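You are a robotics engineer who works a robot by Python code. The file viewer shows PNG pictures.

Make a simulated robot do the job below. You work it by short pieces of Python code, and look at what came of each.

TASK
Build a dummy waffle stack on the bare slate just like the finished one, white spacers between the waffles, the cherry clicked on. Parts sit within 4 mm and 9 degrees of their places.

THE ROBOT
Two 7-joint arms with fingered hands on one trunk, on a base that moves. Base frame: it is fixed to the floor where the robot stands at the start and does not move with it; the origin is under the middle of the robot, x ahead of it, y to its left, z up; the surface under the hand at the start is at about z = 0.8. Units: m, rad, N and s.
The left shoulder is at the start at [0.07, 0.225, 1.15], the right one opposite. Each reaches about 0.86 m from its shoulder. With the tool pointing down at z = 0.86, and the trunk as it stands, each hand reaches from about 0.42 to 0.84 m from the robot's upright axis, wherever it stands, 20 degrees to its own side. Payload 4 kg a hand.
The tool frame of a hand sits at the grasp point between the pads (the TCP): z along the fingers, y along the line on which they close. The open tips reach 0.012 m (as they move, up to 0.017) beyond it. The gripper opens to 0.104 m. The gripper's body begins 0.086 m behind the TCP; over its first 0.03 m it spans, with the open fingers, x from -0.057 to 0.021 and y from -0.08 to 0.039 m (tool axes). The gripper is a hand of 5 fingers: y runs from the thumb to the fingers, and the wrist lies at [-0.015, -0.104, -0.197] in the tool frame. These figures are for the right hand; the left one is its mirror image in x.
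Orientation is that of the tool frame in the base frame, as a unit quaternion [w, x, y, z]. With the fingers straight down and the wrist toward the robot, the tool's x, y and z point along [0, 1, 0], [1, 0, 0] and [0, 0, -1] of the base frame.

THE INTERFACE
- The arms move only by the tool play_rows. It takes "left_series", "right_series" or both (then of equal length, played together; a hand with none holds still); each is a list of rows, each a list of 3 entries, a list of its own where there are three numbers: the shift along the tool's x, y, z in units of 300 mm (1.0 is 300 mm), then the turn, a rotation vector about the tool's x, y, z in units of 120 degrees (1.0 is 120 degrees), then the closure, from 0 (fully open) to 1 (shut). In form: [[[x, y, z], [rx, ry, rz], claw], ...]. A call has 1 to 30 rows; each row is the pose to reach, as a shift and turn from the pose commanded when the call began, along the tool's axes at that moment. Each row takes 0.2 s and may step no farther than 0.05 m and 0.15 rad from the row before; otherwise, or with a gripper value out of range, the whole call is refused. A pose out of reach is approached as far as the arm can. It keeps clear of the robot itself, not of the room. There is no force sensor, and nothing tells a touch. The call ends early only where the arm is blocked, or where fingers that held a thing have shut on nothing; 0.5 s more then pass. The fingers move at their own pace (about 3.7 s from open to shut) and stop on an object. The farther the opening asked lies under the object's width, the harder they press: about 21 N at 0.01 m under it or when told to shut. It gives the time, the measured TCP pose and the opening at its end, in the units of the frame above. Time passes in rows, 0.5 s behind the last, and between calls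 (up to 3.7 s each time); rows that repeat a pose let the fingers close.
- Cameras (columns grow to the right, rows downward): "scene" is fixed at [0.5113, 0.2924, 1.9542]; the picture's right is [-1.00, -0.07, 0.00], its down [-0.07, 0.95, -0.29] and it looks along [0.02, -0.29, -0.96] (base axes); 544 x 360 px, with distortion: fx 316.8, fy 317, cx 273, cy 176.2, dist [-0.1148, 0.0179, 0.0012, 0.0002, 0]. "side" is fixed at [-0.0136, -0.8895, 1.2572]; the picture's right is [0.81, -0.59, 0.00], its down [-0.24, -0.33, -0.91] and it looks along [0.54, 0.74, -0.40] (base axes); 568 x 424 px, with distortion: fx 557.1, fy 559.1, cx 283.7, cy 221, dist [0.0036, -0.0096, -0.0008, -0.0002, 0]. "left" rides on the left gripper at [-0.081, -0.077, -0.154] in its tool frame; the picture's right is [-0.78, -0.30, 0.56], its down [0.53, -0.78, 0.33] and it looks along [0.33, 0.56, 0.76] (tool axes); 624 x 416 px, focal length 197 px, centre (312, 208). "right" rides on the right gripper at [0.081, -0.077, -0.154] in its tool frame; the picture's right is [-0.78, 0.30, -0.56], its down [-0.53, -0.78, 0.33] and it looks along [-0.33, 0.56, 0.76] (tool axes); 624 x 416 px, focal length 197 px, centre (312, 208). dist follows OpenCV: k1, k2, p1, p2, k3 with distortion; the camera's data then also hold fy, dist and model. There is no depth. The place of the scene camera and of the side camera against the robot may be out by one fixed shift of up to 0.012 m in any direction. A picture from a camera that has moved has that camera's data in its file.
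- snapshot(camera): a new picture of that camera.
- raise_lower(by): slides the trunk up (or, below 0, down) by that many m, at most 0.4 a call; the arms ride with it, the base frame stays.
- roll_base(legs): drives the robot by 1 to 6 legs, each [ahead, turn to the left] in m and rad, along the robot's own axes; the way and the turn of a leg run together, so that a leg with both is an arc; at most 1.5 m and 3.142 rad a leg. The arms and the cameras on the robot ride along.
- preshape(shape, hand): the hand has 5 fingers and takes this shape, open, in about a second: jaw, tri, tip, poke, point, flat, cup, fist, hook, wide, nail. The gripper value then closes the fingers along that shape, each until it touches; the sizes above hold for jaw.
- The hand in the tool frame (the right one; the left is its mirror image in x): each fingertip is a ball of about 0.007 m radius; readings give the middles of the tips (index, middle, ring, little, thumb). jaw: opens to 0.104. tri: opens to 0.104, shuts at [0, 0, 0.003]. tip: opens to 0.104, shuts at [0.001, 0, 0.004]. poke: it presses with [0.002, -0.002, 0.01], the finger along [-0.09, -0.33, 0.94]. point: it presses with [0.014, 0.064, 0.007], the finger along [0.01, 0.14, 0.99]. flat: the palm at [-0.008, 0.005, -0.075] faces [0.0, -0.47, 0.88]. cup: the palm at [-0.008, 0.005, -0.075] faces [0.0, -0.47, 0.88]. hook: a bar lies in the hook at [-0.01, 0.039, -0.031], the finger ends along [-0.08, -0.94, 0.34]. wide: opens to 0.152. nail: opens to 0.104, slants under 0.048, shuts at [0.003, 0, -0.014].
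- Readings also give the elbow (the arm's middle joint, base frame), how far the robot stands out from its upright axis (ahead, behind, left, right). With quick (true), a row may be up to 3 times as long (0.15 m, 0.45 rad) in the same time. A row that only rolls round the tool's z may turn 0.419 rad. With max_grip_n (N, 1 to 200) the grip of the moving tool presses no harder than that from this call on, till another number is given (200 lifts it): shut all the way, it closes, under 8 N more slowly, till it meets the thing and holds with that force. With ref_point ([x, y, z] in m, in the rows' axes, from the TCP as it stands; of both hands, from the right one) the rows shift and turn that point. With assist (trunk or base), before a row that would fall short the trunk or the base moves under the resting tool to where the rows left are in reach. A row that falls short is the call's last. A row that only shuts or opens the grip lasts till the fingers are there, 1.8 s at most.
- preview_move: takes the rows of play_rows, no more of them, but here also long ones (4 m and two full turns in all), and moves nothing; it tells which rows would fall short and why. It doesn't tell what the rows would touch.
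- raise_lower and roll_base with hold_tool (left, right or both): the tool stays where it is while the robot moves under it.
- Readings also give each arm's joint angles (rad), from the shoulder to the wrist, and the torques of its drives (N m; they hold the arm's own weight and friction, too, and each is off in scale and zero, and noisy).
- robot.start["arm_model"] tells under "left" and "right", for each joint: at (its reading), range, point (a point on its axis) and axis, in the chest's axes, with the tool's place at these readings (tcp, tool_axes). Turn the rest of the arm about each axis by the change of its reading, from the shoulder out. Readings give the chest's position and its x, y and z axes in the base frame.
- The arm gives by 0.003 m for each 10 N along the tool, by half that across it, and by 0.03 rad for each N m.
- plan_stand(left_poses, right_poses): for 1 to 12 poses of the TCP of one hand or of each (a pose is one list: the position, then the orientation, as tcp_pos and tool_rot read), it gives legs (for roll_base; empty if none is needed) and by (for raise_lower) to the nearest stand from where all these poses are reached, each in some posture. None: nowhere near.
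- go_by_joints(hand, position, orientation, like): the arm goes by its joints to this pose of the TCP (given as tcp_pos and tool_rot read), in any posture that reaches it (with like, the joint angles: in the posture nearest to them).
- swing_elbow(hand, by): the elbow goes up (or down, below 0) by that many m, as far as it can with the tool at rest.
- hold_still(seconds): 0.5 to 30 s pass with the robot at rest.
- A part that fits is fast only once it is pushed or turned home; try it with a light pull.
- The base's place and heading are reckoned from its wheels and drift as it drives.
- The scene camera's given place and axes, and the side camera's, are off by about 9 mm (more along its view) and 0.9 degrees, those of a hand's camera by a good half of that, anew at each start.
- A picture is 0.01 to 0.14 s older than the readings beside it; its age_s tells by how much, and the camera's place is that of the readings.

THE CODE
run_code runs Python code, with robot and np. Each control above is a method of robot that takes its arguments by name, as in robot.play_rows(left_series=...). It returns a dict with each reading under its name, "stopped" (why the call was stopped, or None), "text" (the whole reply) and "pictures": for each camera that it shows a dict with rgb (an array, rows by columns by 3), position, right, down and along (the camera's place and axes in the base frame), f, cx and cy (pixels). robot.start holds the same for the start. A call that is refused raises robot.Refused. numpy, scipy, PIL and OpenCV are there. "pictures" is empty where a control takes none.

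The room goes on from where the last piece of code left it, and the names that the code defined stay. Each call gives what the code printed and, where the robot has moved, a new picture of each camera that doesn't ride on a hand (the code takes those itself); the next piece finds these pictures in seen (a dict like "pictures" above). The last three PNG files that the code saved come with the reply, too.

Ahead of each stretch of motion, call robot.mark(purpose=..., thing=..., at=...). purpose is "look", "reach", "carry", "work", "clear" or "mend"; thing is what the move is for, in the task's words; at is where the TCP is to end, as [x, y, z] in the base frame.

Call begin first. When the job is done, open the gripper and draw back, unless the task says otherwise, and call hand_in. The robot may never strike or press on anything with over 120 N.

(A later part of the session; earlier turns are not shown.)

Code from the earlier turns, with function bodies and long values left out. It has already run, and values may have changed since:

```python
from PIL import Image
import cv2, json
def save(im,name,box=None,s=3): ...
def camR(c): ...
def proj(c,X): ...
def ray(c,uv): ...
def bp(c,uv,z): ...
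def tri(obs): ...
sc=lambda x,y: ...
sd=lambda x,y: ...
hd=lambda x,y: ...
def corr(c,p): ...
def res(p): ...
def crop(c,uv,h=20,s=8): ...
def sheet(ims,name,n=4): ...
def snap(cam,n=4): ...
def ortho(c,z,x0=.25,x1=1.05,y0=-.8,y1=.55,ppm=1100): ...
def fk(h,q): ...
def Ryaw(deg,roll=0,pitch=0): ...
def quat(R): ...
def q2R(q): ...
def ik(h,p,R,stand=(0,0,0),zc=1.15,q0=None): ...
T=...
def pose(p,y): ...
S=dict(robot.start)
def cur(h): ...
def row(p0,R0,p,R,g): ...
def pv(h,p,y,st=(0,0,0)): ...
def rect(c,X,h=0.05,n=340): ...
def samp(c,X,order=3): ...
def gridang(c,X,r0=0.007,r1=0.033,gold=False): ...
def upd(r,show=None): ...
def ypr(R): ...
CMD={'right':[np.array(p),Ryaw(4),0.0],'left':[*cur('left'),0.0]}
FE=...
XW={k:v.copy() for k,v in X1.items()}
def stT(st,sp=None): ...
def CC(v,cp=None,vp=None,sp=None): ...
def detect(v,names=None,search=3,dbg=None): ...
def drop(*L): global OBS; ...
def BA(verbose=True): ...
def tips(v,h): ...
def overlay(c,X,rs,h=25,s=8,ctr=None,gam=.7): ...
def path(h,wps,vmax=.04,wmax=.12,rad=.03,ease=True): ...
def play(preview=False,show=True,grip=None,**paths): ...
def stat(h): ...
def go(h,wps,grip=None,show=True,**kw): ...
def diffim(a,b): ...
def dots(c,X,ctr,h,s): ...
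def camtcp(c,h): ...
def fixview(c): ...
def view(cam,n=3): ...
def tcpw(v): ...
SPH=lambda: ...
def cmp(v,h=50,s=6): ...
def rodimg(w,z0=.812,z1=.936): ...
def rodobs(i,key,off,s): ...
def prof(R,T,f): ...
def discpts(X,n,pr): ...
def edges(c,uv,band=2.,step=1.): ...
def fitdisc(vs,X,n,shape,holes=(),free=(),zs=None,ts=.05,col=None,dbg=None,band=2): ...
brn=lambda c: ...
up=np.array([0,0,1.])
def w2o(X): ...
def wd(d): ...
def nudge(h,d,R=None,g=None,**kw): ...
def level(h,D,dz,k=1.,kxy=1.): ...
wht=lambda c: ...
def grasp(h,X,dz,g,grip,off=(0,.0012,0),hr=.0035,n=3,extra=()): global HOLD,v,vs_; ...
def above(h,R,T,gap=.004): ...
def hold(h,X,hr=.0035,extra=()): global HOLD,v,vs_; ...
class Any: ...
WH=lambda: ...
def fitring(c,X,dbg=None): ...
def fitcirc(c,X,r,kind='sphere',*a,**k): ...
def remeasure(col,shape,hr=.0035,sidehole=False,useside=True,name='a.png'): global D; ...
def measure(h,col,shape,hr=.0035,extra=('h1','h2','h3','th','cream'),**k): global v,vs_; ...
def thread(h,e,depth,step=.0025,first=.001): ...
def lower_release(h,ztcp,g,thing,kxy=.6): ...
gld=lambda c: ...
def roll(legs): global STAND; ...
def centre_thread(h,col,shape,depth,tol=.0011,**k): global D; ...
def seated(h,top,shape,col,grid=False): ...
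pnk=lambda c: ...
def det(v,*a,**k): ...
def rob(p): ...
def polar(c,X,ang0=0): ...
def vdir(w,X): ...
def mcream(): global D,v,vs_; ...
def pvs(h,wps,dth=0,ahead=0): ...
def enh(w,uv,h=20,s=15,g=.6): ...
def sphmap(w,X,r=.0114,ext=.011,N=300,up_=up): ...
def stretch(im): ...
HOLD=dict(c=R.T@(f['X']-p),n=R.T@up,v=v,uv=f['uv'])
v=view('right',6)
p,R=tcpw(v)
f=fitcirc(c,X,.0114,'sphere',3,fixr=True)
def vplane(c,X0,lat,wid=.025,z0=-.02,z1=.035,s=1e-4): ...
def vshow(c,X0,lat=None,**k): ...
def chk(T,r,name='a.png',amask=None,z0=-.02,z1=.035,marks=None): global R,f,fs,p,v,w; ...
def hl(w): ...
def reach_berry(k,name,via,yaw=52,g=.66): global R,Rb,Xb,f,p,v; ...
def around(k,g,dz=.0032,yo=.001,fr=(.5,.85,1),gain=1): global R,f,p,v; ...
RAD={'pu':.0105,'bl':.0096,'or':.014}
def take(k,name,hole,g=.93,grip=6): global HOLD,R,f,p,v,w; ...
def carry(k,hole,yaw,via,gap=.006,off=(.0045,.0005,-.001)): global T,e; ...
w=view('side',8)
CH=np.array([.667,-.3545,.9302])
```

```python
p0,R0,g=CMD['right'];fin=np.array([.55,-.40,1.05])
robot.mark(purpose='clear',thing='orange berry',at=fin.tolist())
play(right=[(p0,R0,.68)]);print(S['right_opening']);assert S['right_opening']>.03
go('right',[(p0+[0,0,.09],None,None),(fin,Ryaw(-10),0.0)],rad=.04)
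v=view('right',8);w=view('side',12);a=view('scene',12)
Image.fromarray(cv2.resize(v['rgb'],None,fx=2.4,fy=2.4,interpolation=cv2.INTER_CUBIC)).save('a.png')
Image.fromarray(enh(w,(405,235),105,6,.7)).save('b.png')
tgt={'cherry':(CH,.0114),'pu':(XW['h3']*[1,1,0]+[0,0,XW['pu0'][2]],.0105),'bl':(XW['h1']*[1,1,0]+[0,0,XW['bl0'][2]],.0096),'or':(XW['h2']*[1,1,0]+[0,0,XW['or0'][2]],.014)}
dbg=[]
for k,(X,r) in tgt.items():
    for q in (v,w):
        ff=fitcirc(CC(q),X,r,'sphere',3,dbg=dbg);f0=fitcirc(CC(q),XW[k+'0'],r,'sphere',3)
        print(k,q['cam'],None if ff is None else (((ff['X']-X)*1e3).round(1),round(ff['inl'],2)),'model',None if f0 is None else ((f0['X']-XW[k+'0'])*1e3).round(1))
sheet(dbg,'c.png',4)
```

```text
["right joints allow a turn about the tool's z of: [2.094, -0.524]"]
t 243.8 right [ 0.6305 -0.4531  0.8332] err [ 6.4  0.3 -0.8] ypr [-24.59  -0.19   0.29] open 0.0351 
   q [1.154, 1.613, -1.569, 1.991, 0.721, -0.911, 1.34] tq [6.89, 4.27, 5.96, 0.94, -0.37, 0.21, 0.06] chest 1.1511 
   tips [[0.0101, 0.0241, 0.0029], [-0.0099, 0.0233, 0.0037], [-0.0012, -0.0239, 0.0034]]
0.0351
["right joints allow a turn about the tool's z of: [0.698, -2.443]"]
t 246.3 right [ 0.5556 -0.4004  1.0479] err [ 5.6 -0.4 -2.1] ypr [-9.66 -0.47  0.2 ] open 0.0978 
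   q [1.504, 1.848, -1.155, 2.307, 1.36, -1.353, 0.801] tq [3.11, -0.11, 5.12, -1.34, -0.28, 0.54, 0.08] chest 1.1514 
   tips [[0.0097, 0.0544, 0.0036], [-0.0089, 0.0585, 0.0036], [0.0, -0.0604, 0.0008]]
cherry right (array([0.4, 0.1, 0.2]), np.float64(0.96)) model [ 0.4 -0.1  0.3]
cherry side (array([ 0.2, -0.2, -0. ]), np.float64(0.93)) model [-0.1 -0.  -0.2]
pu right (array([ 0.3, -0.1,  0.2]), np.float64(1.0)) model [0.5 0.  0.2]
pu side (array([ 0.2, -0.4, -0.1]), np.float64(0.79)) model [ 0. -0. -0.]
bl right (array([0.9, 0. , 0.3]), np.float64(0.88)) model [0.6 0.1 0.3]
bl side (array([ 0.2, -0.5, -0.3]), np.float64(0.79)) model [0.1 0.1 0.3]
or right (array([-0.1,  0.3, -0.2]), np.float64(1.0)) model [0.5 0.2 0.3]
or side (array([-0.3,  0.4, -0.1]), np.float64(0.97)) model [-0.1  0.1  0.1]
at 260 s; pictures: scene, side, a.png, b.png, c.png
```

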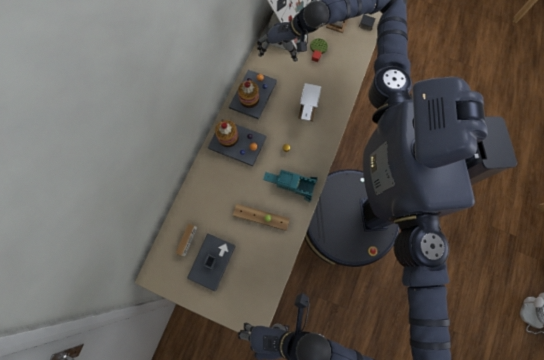

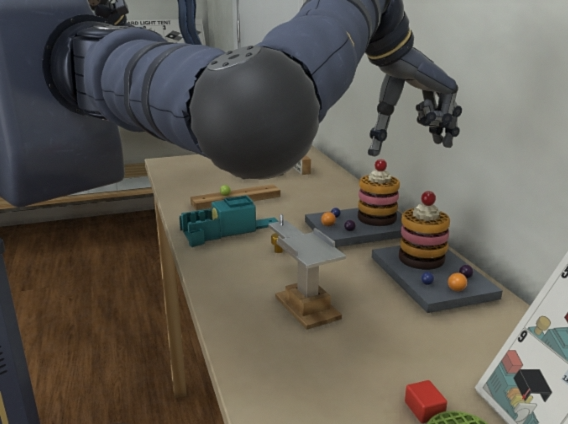

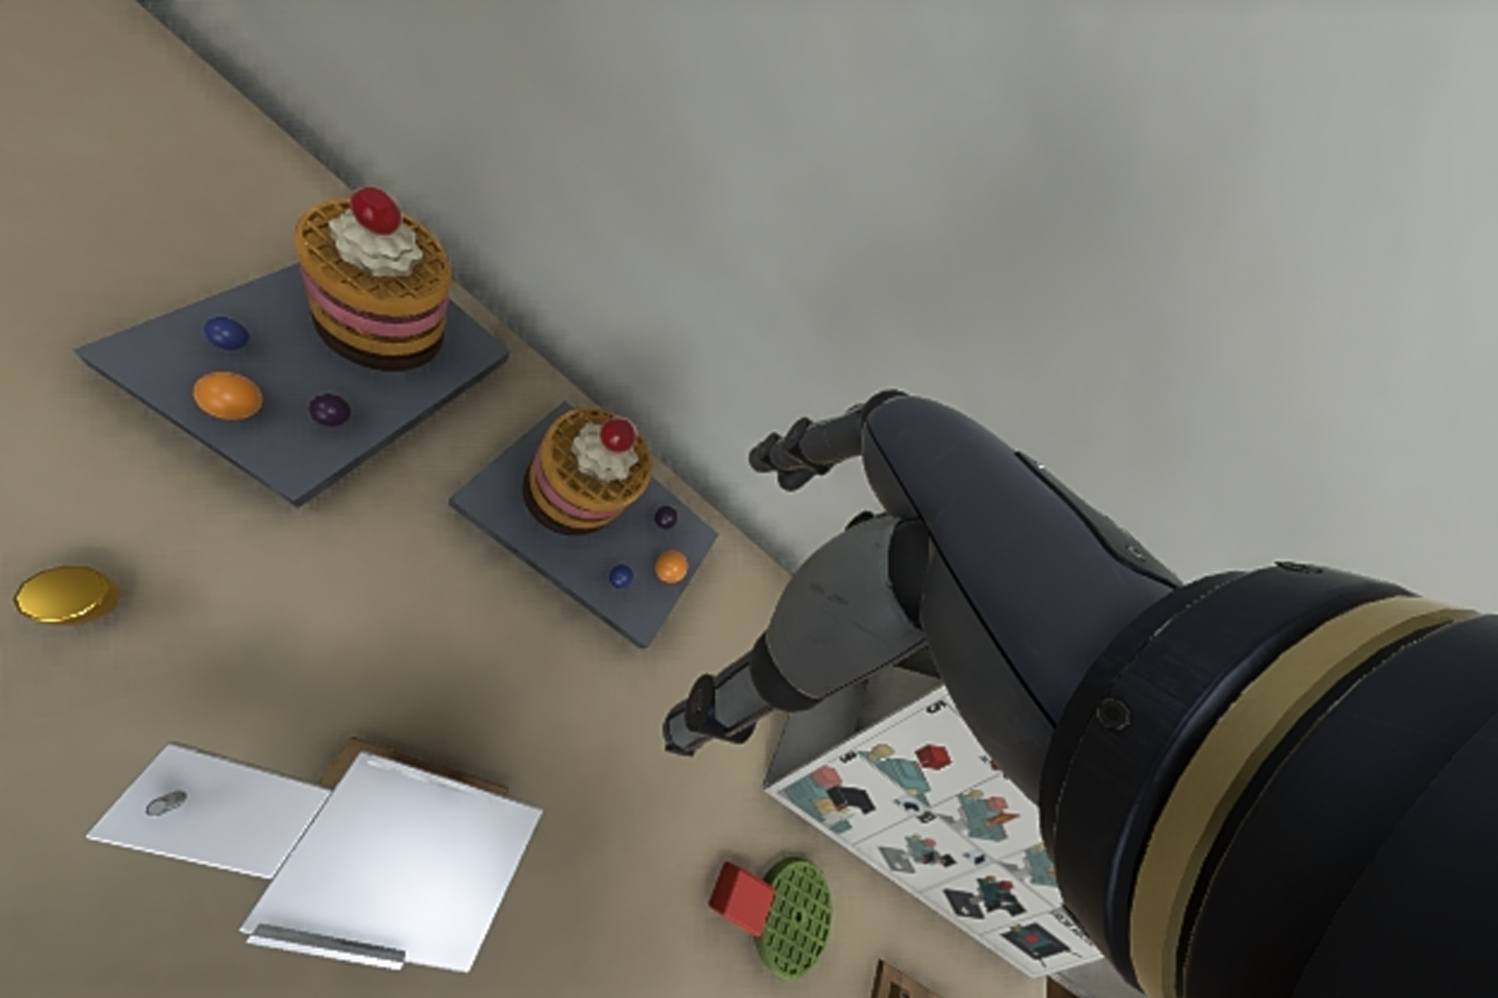

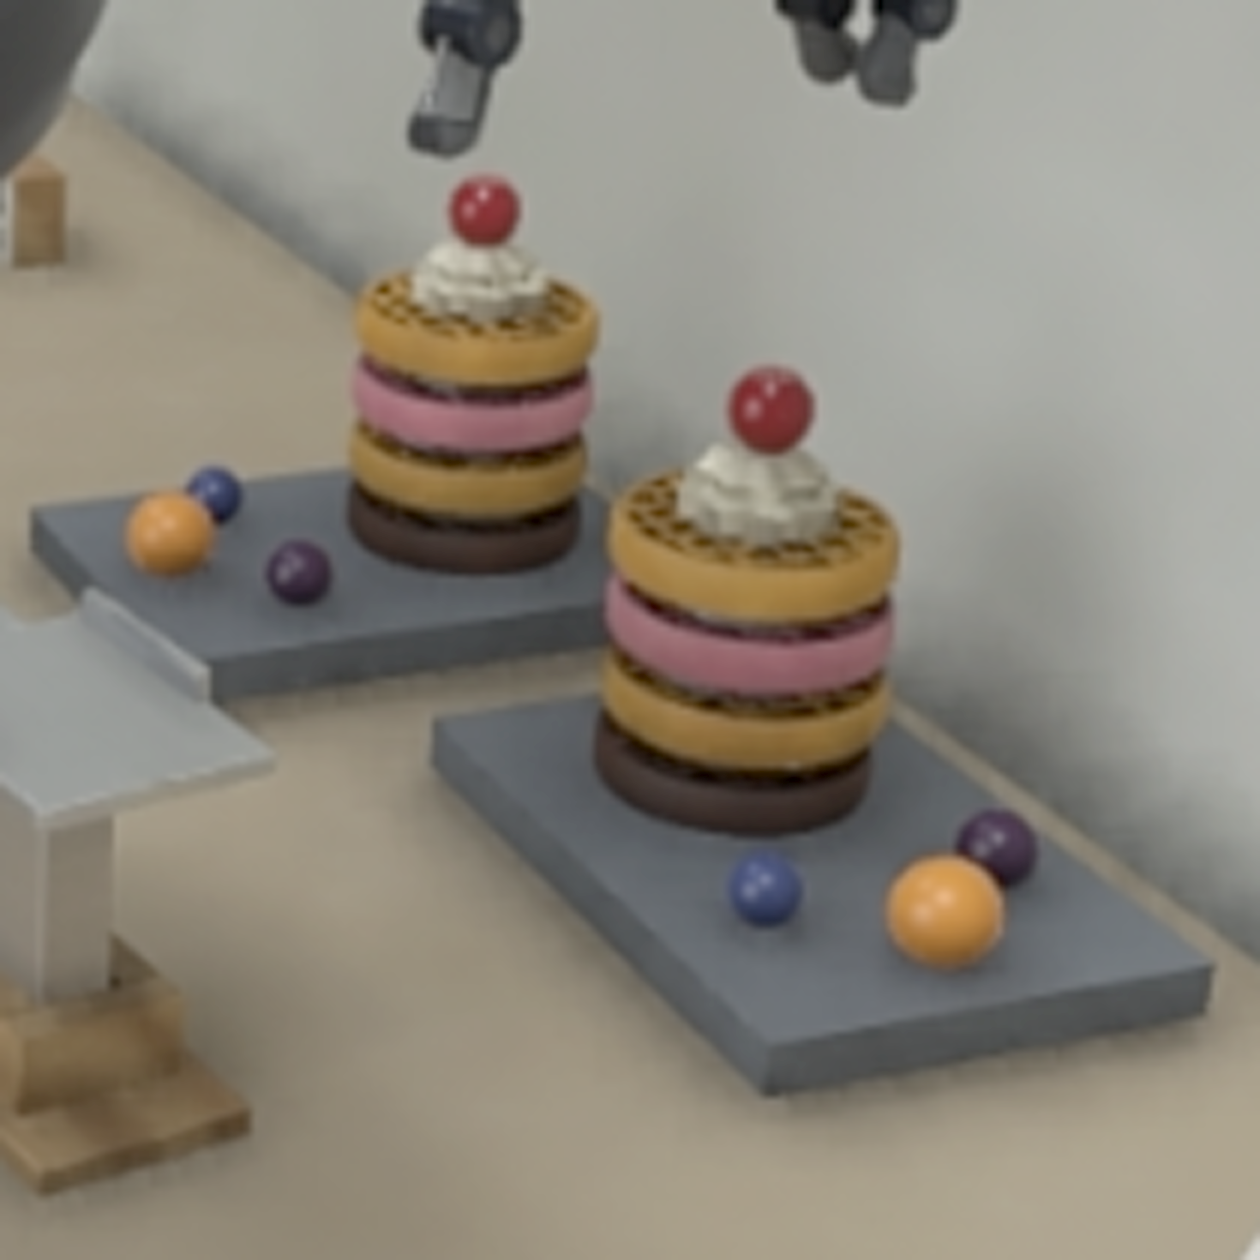

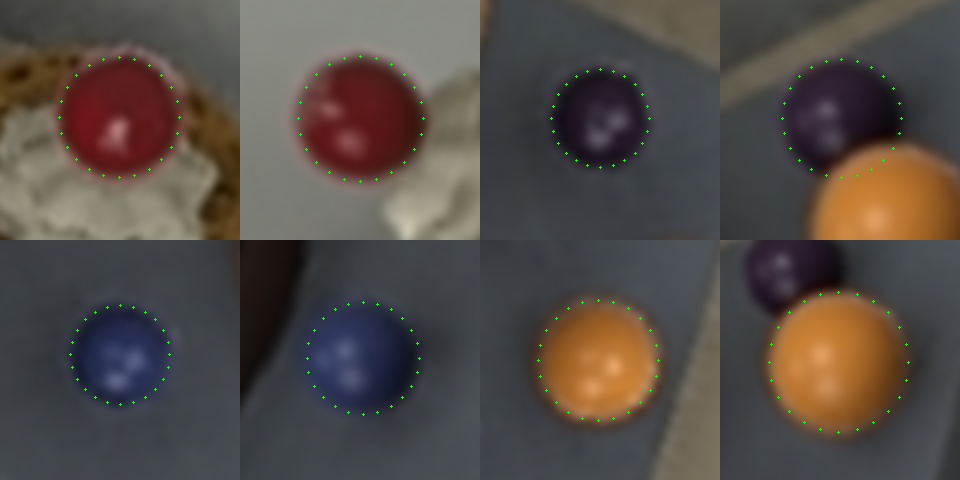

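```python
P0=robot.start['pictures']
z=lambda im,s:cv2.resize(np.ascontiguousarray(im),None,fx=s,fy=s,interpolation=cv2.INTER_CUBIC)
sheet([z(P0['scene']['rgb'][0:340,130:400],2.8),z(a['rgb'][0:340,130:400],2.8)],'a.png',2)
sheet([z(P0['side']['rgb'][140:,140:],2.2),z(w['rgb'][140:,140:],2.2)],'b.png',1)
def top(c,ctr,towards,zz=.899,ext=.045,N=450):
    e1=towards-ctr;e1[2]=0;e1/=np.linalg.norm(e1);e2=np.cross(e1,up);g=np.linspace(-ext,ext,N);A,B=np.meshgrid(g,g)
    o=np.array([ctr[0],ctr[1],zz]);return (255*(np.clip(samp(c,o+A.reshape(-1,1)*e1+B.reshape(-1,1)*e2),0,255)/255)**.7).reshape(N,N,3).astype(np.uint8)
sheet([top(CC(v),XW['cherry0'],XW['or0']),top(CC(v),CH,XW['h2'])],'c.png',2)
```

```text
at 260 s; pictures: a.png, b.png, c.png
```

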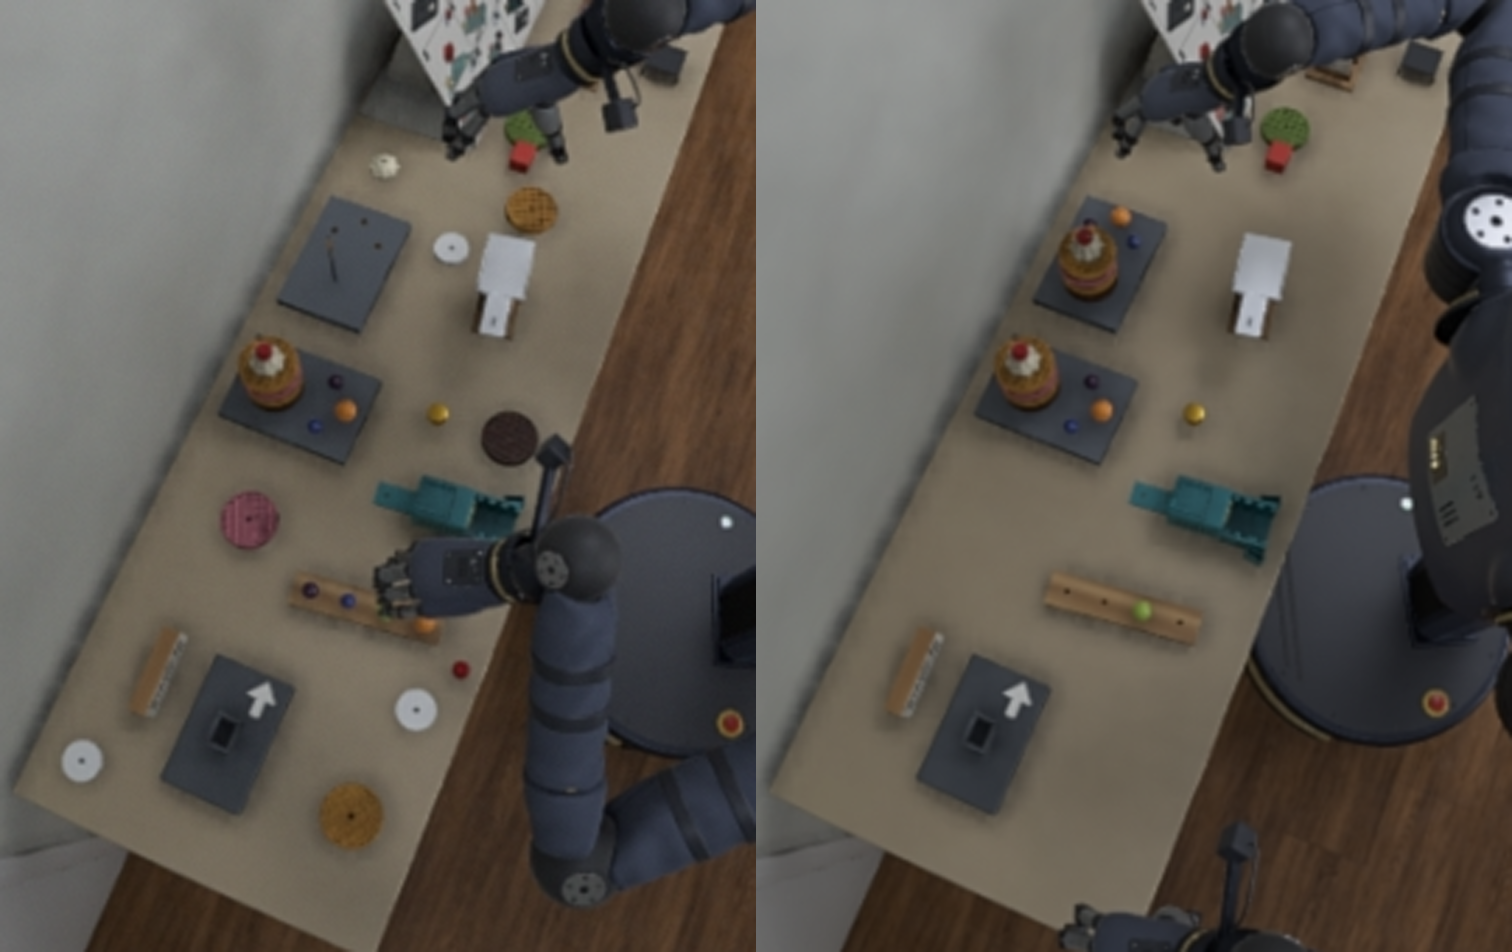

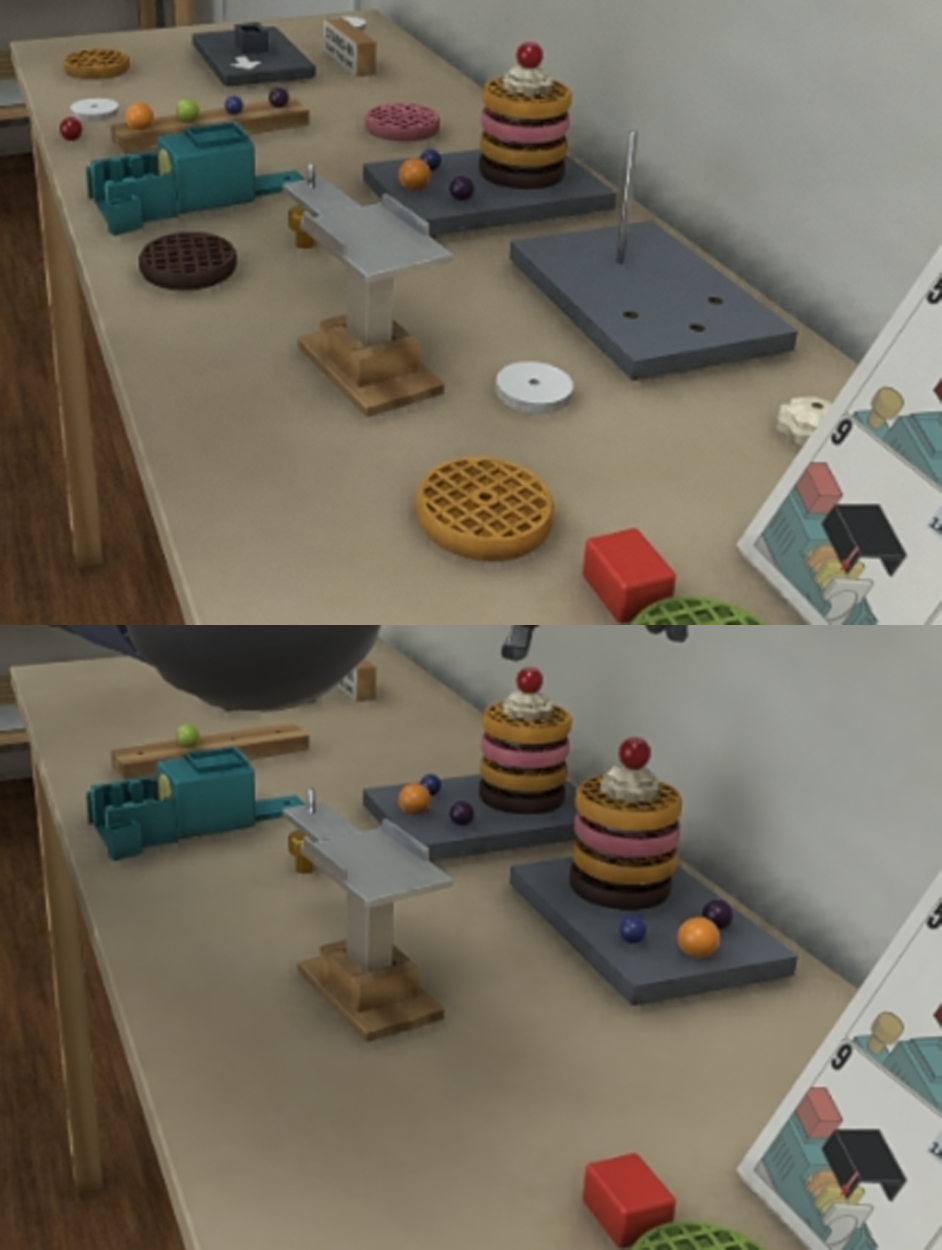

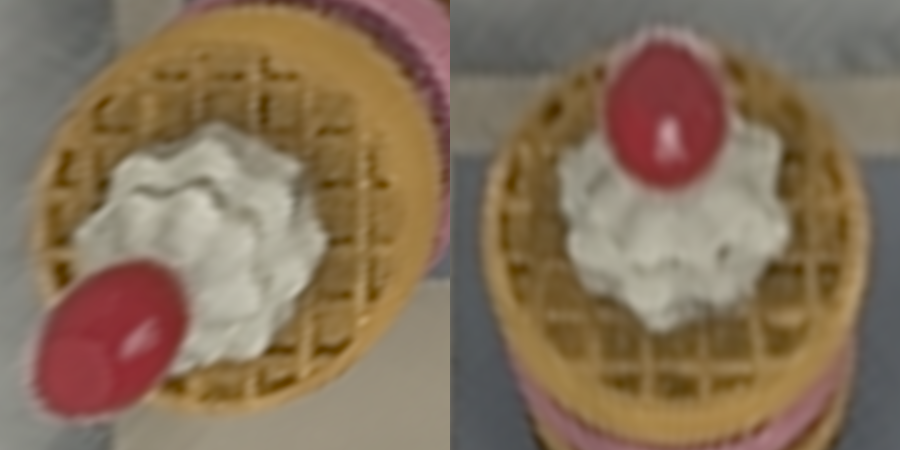

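Request:
hand_in()

```text
Handed in.
```

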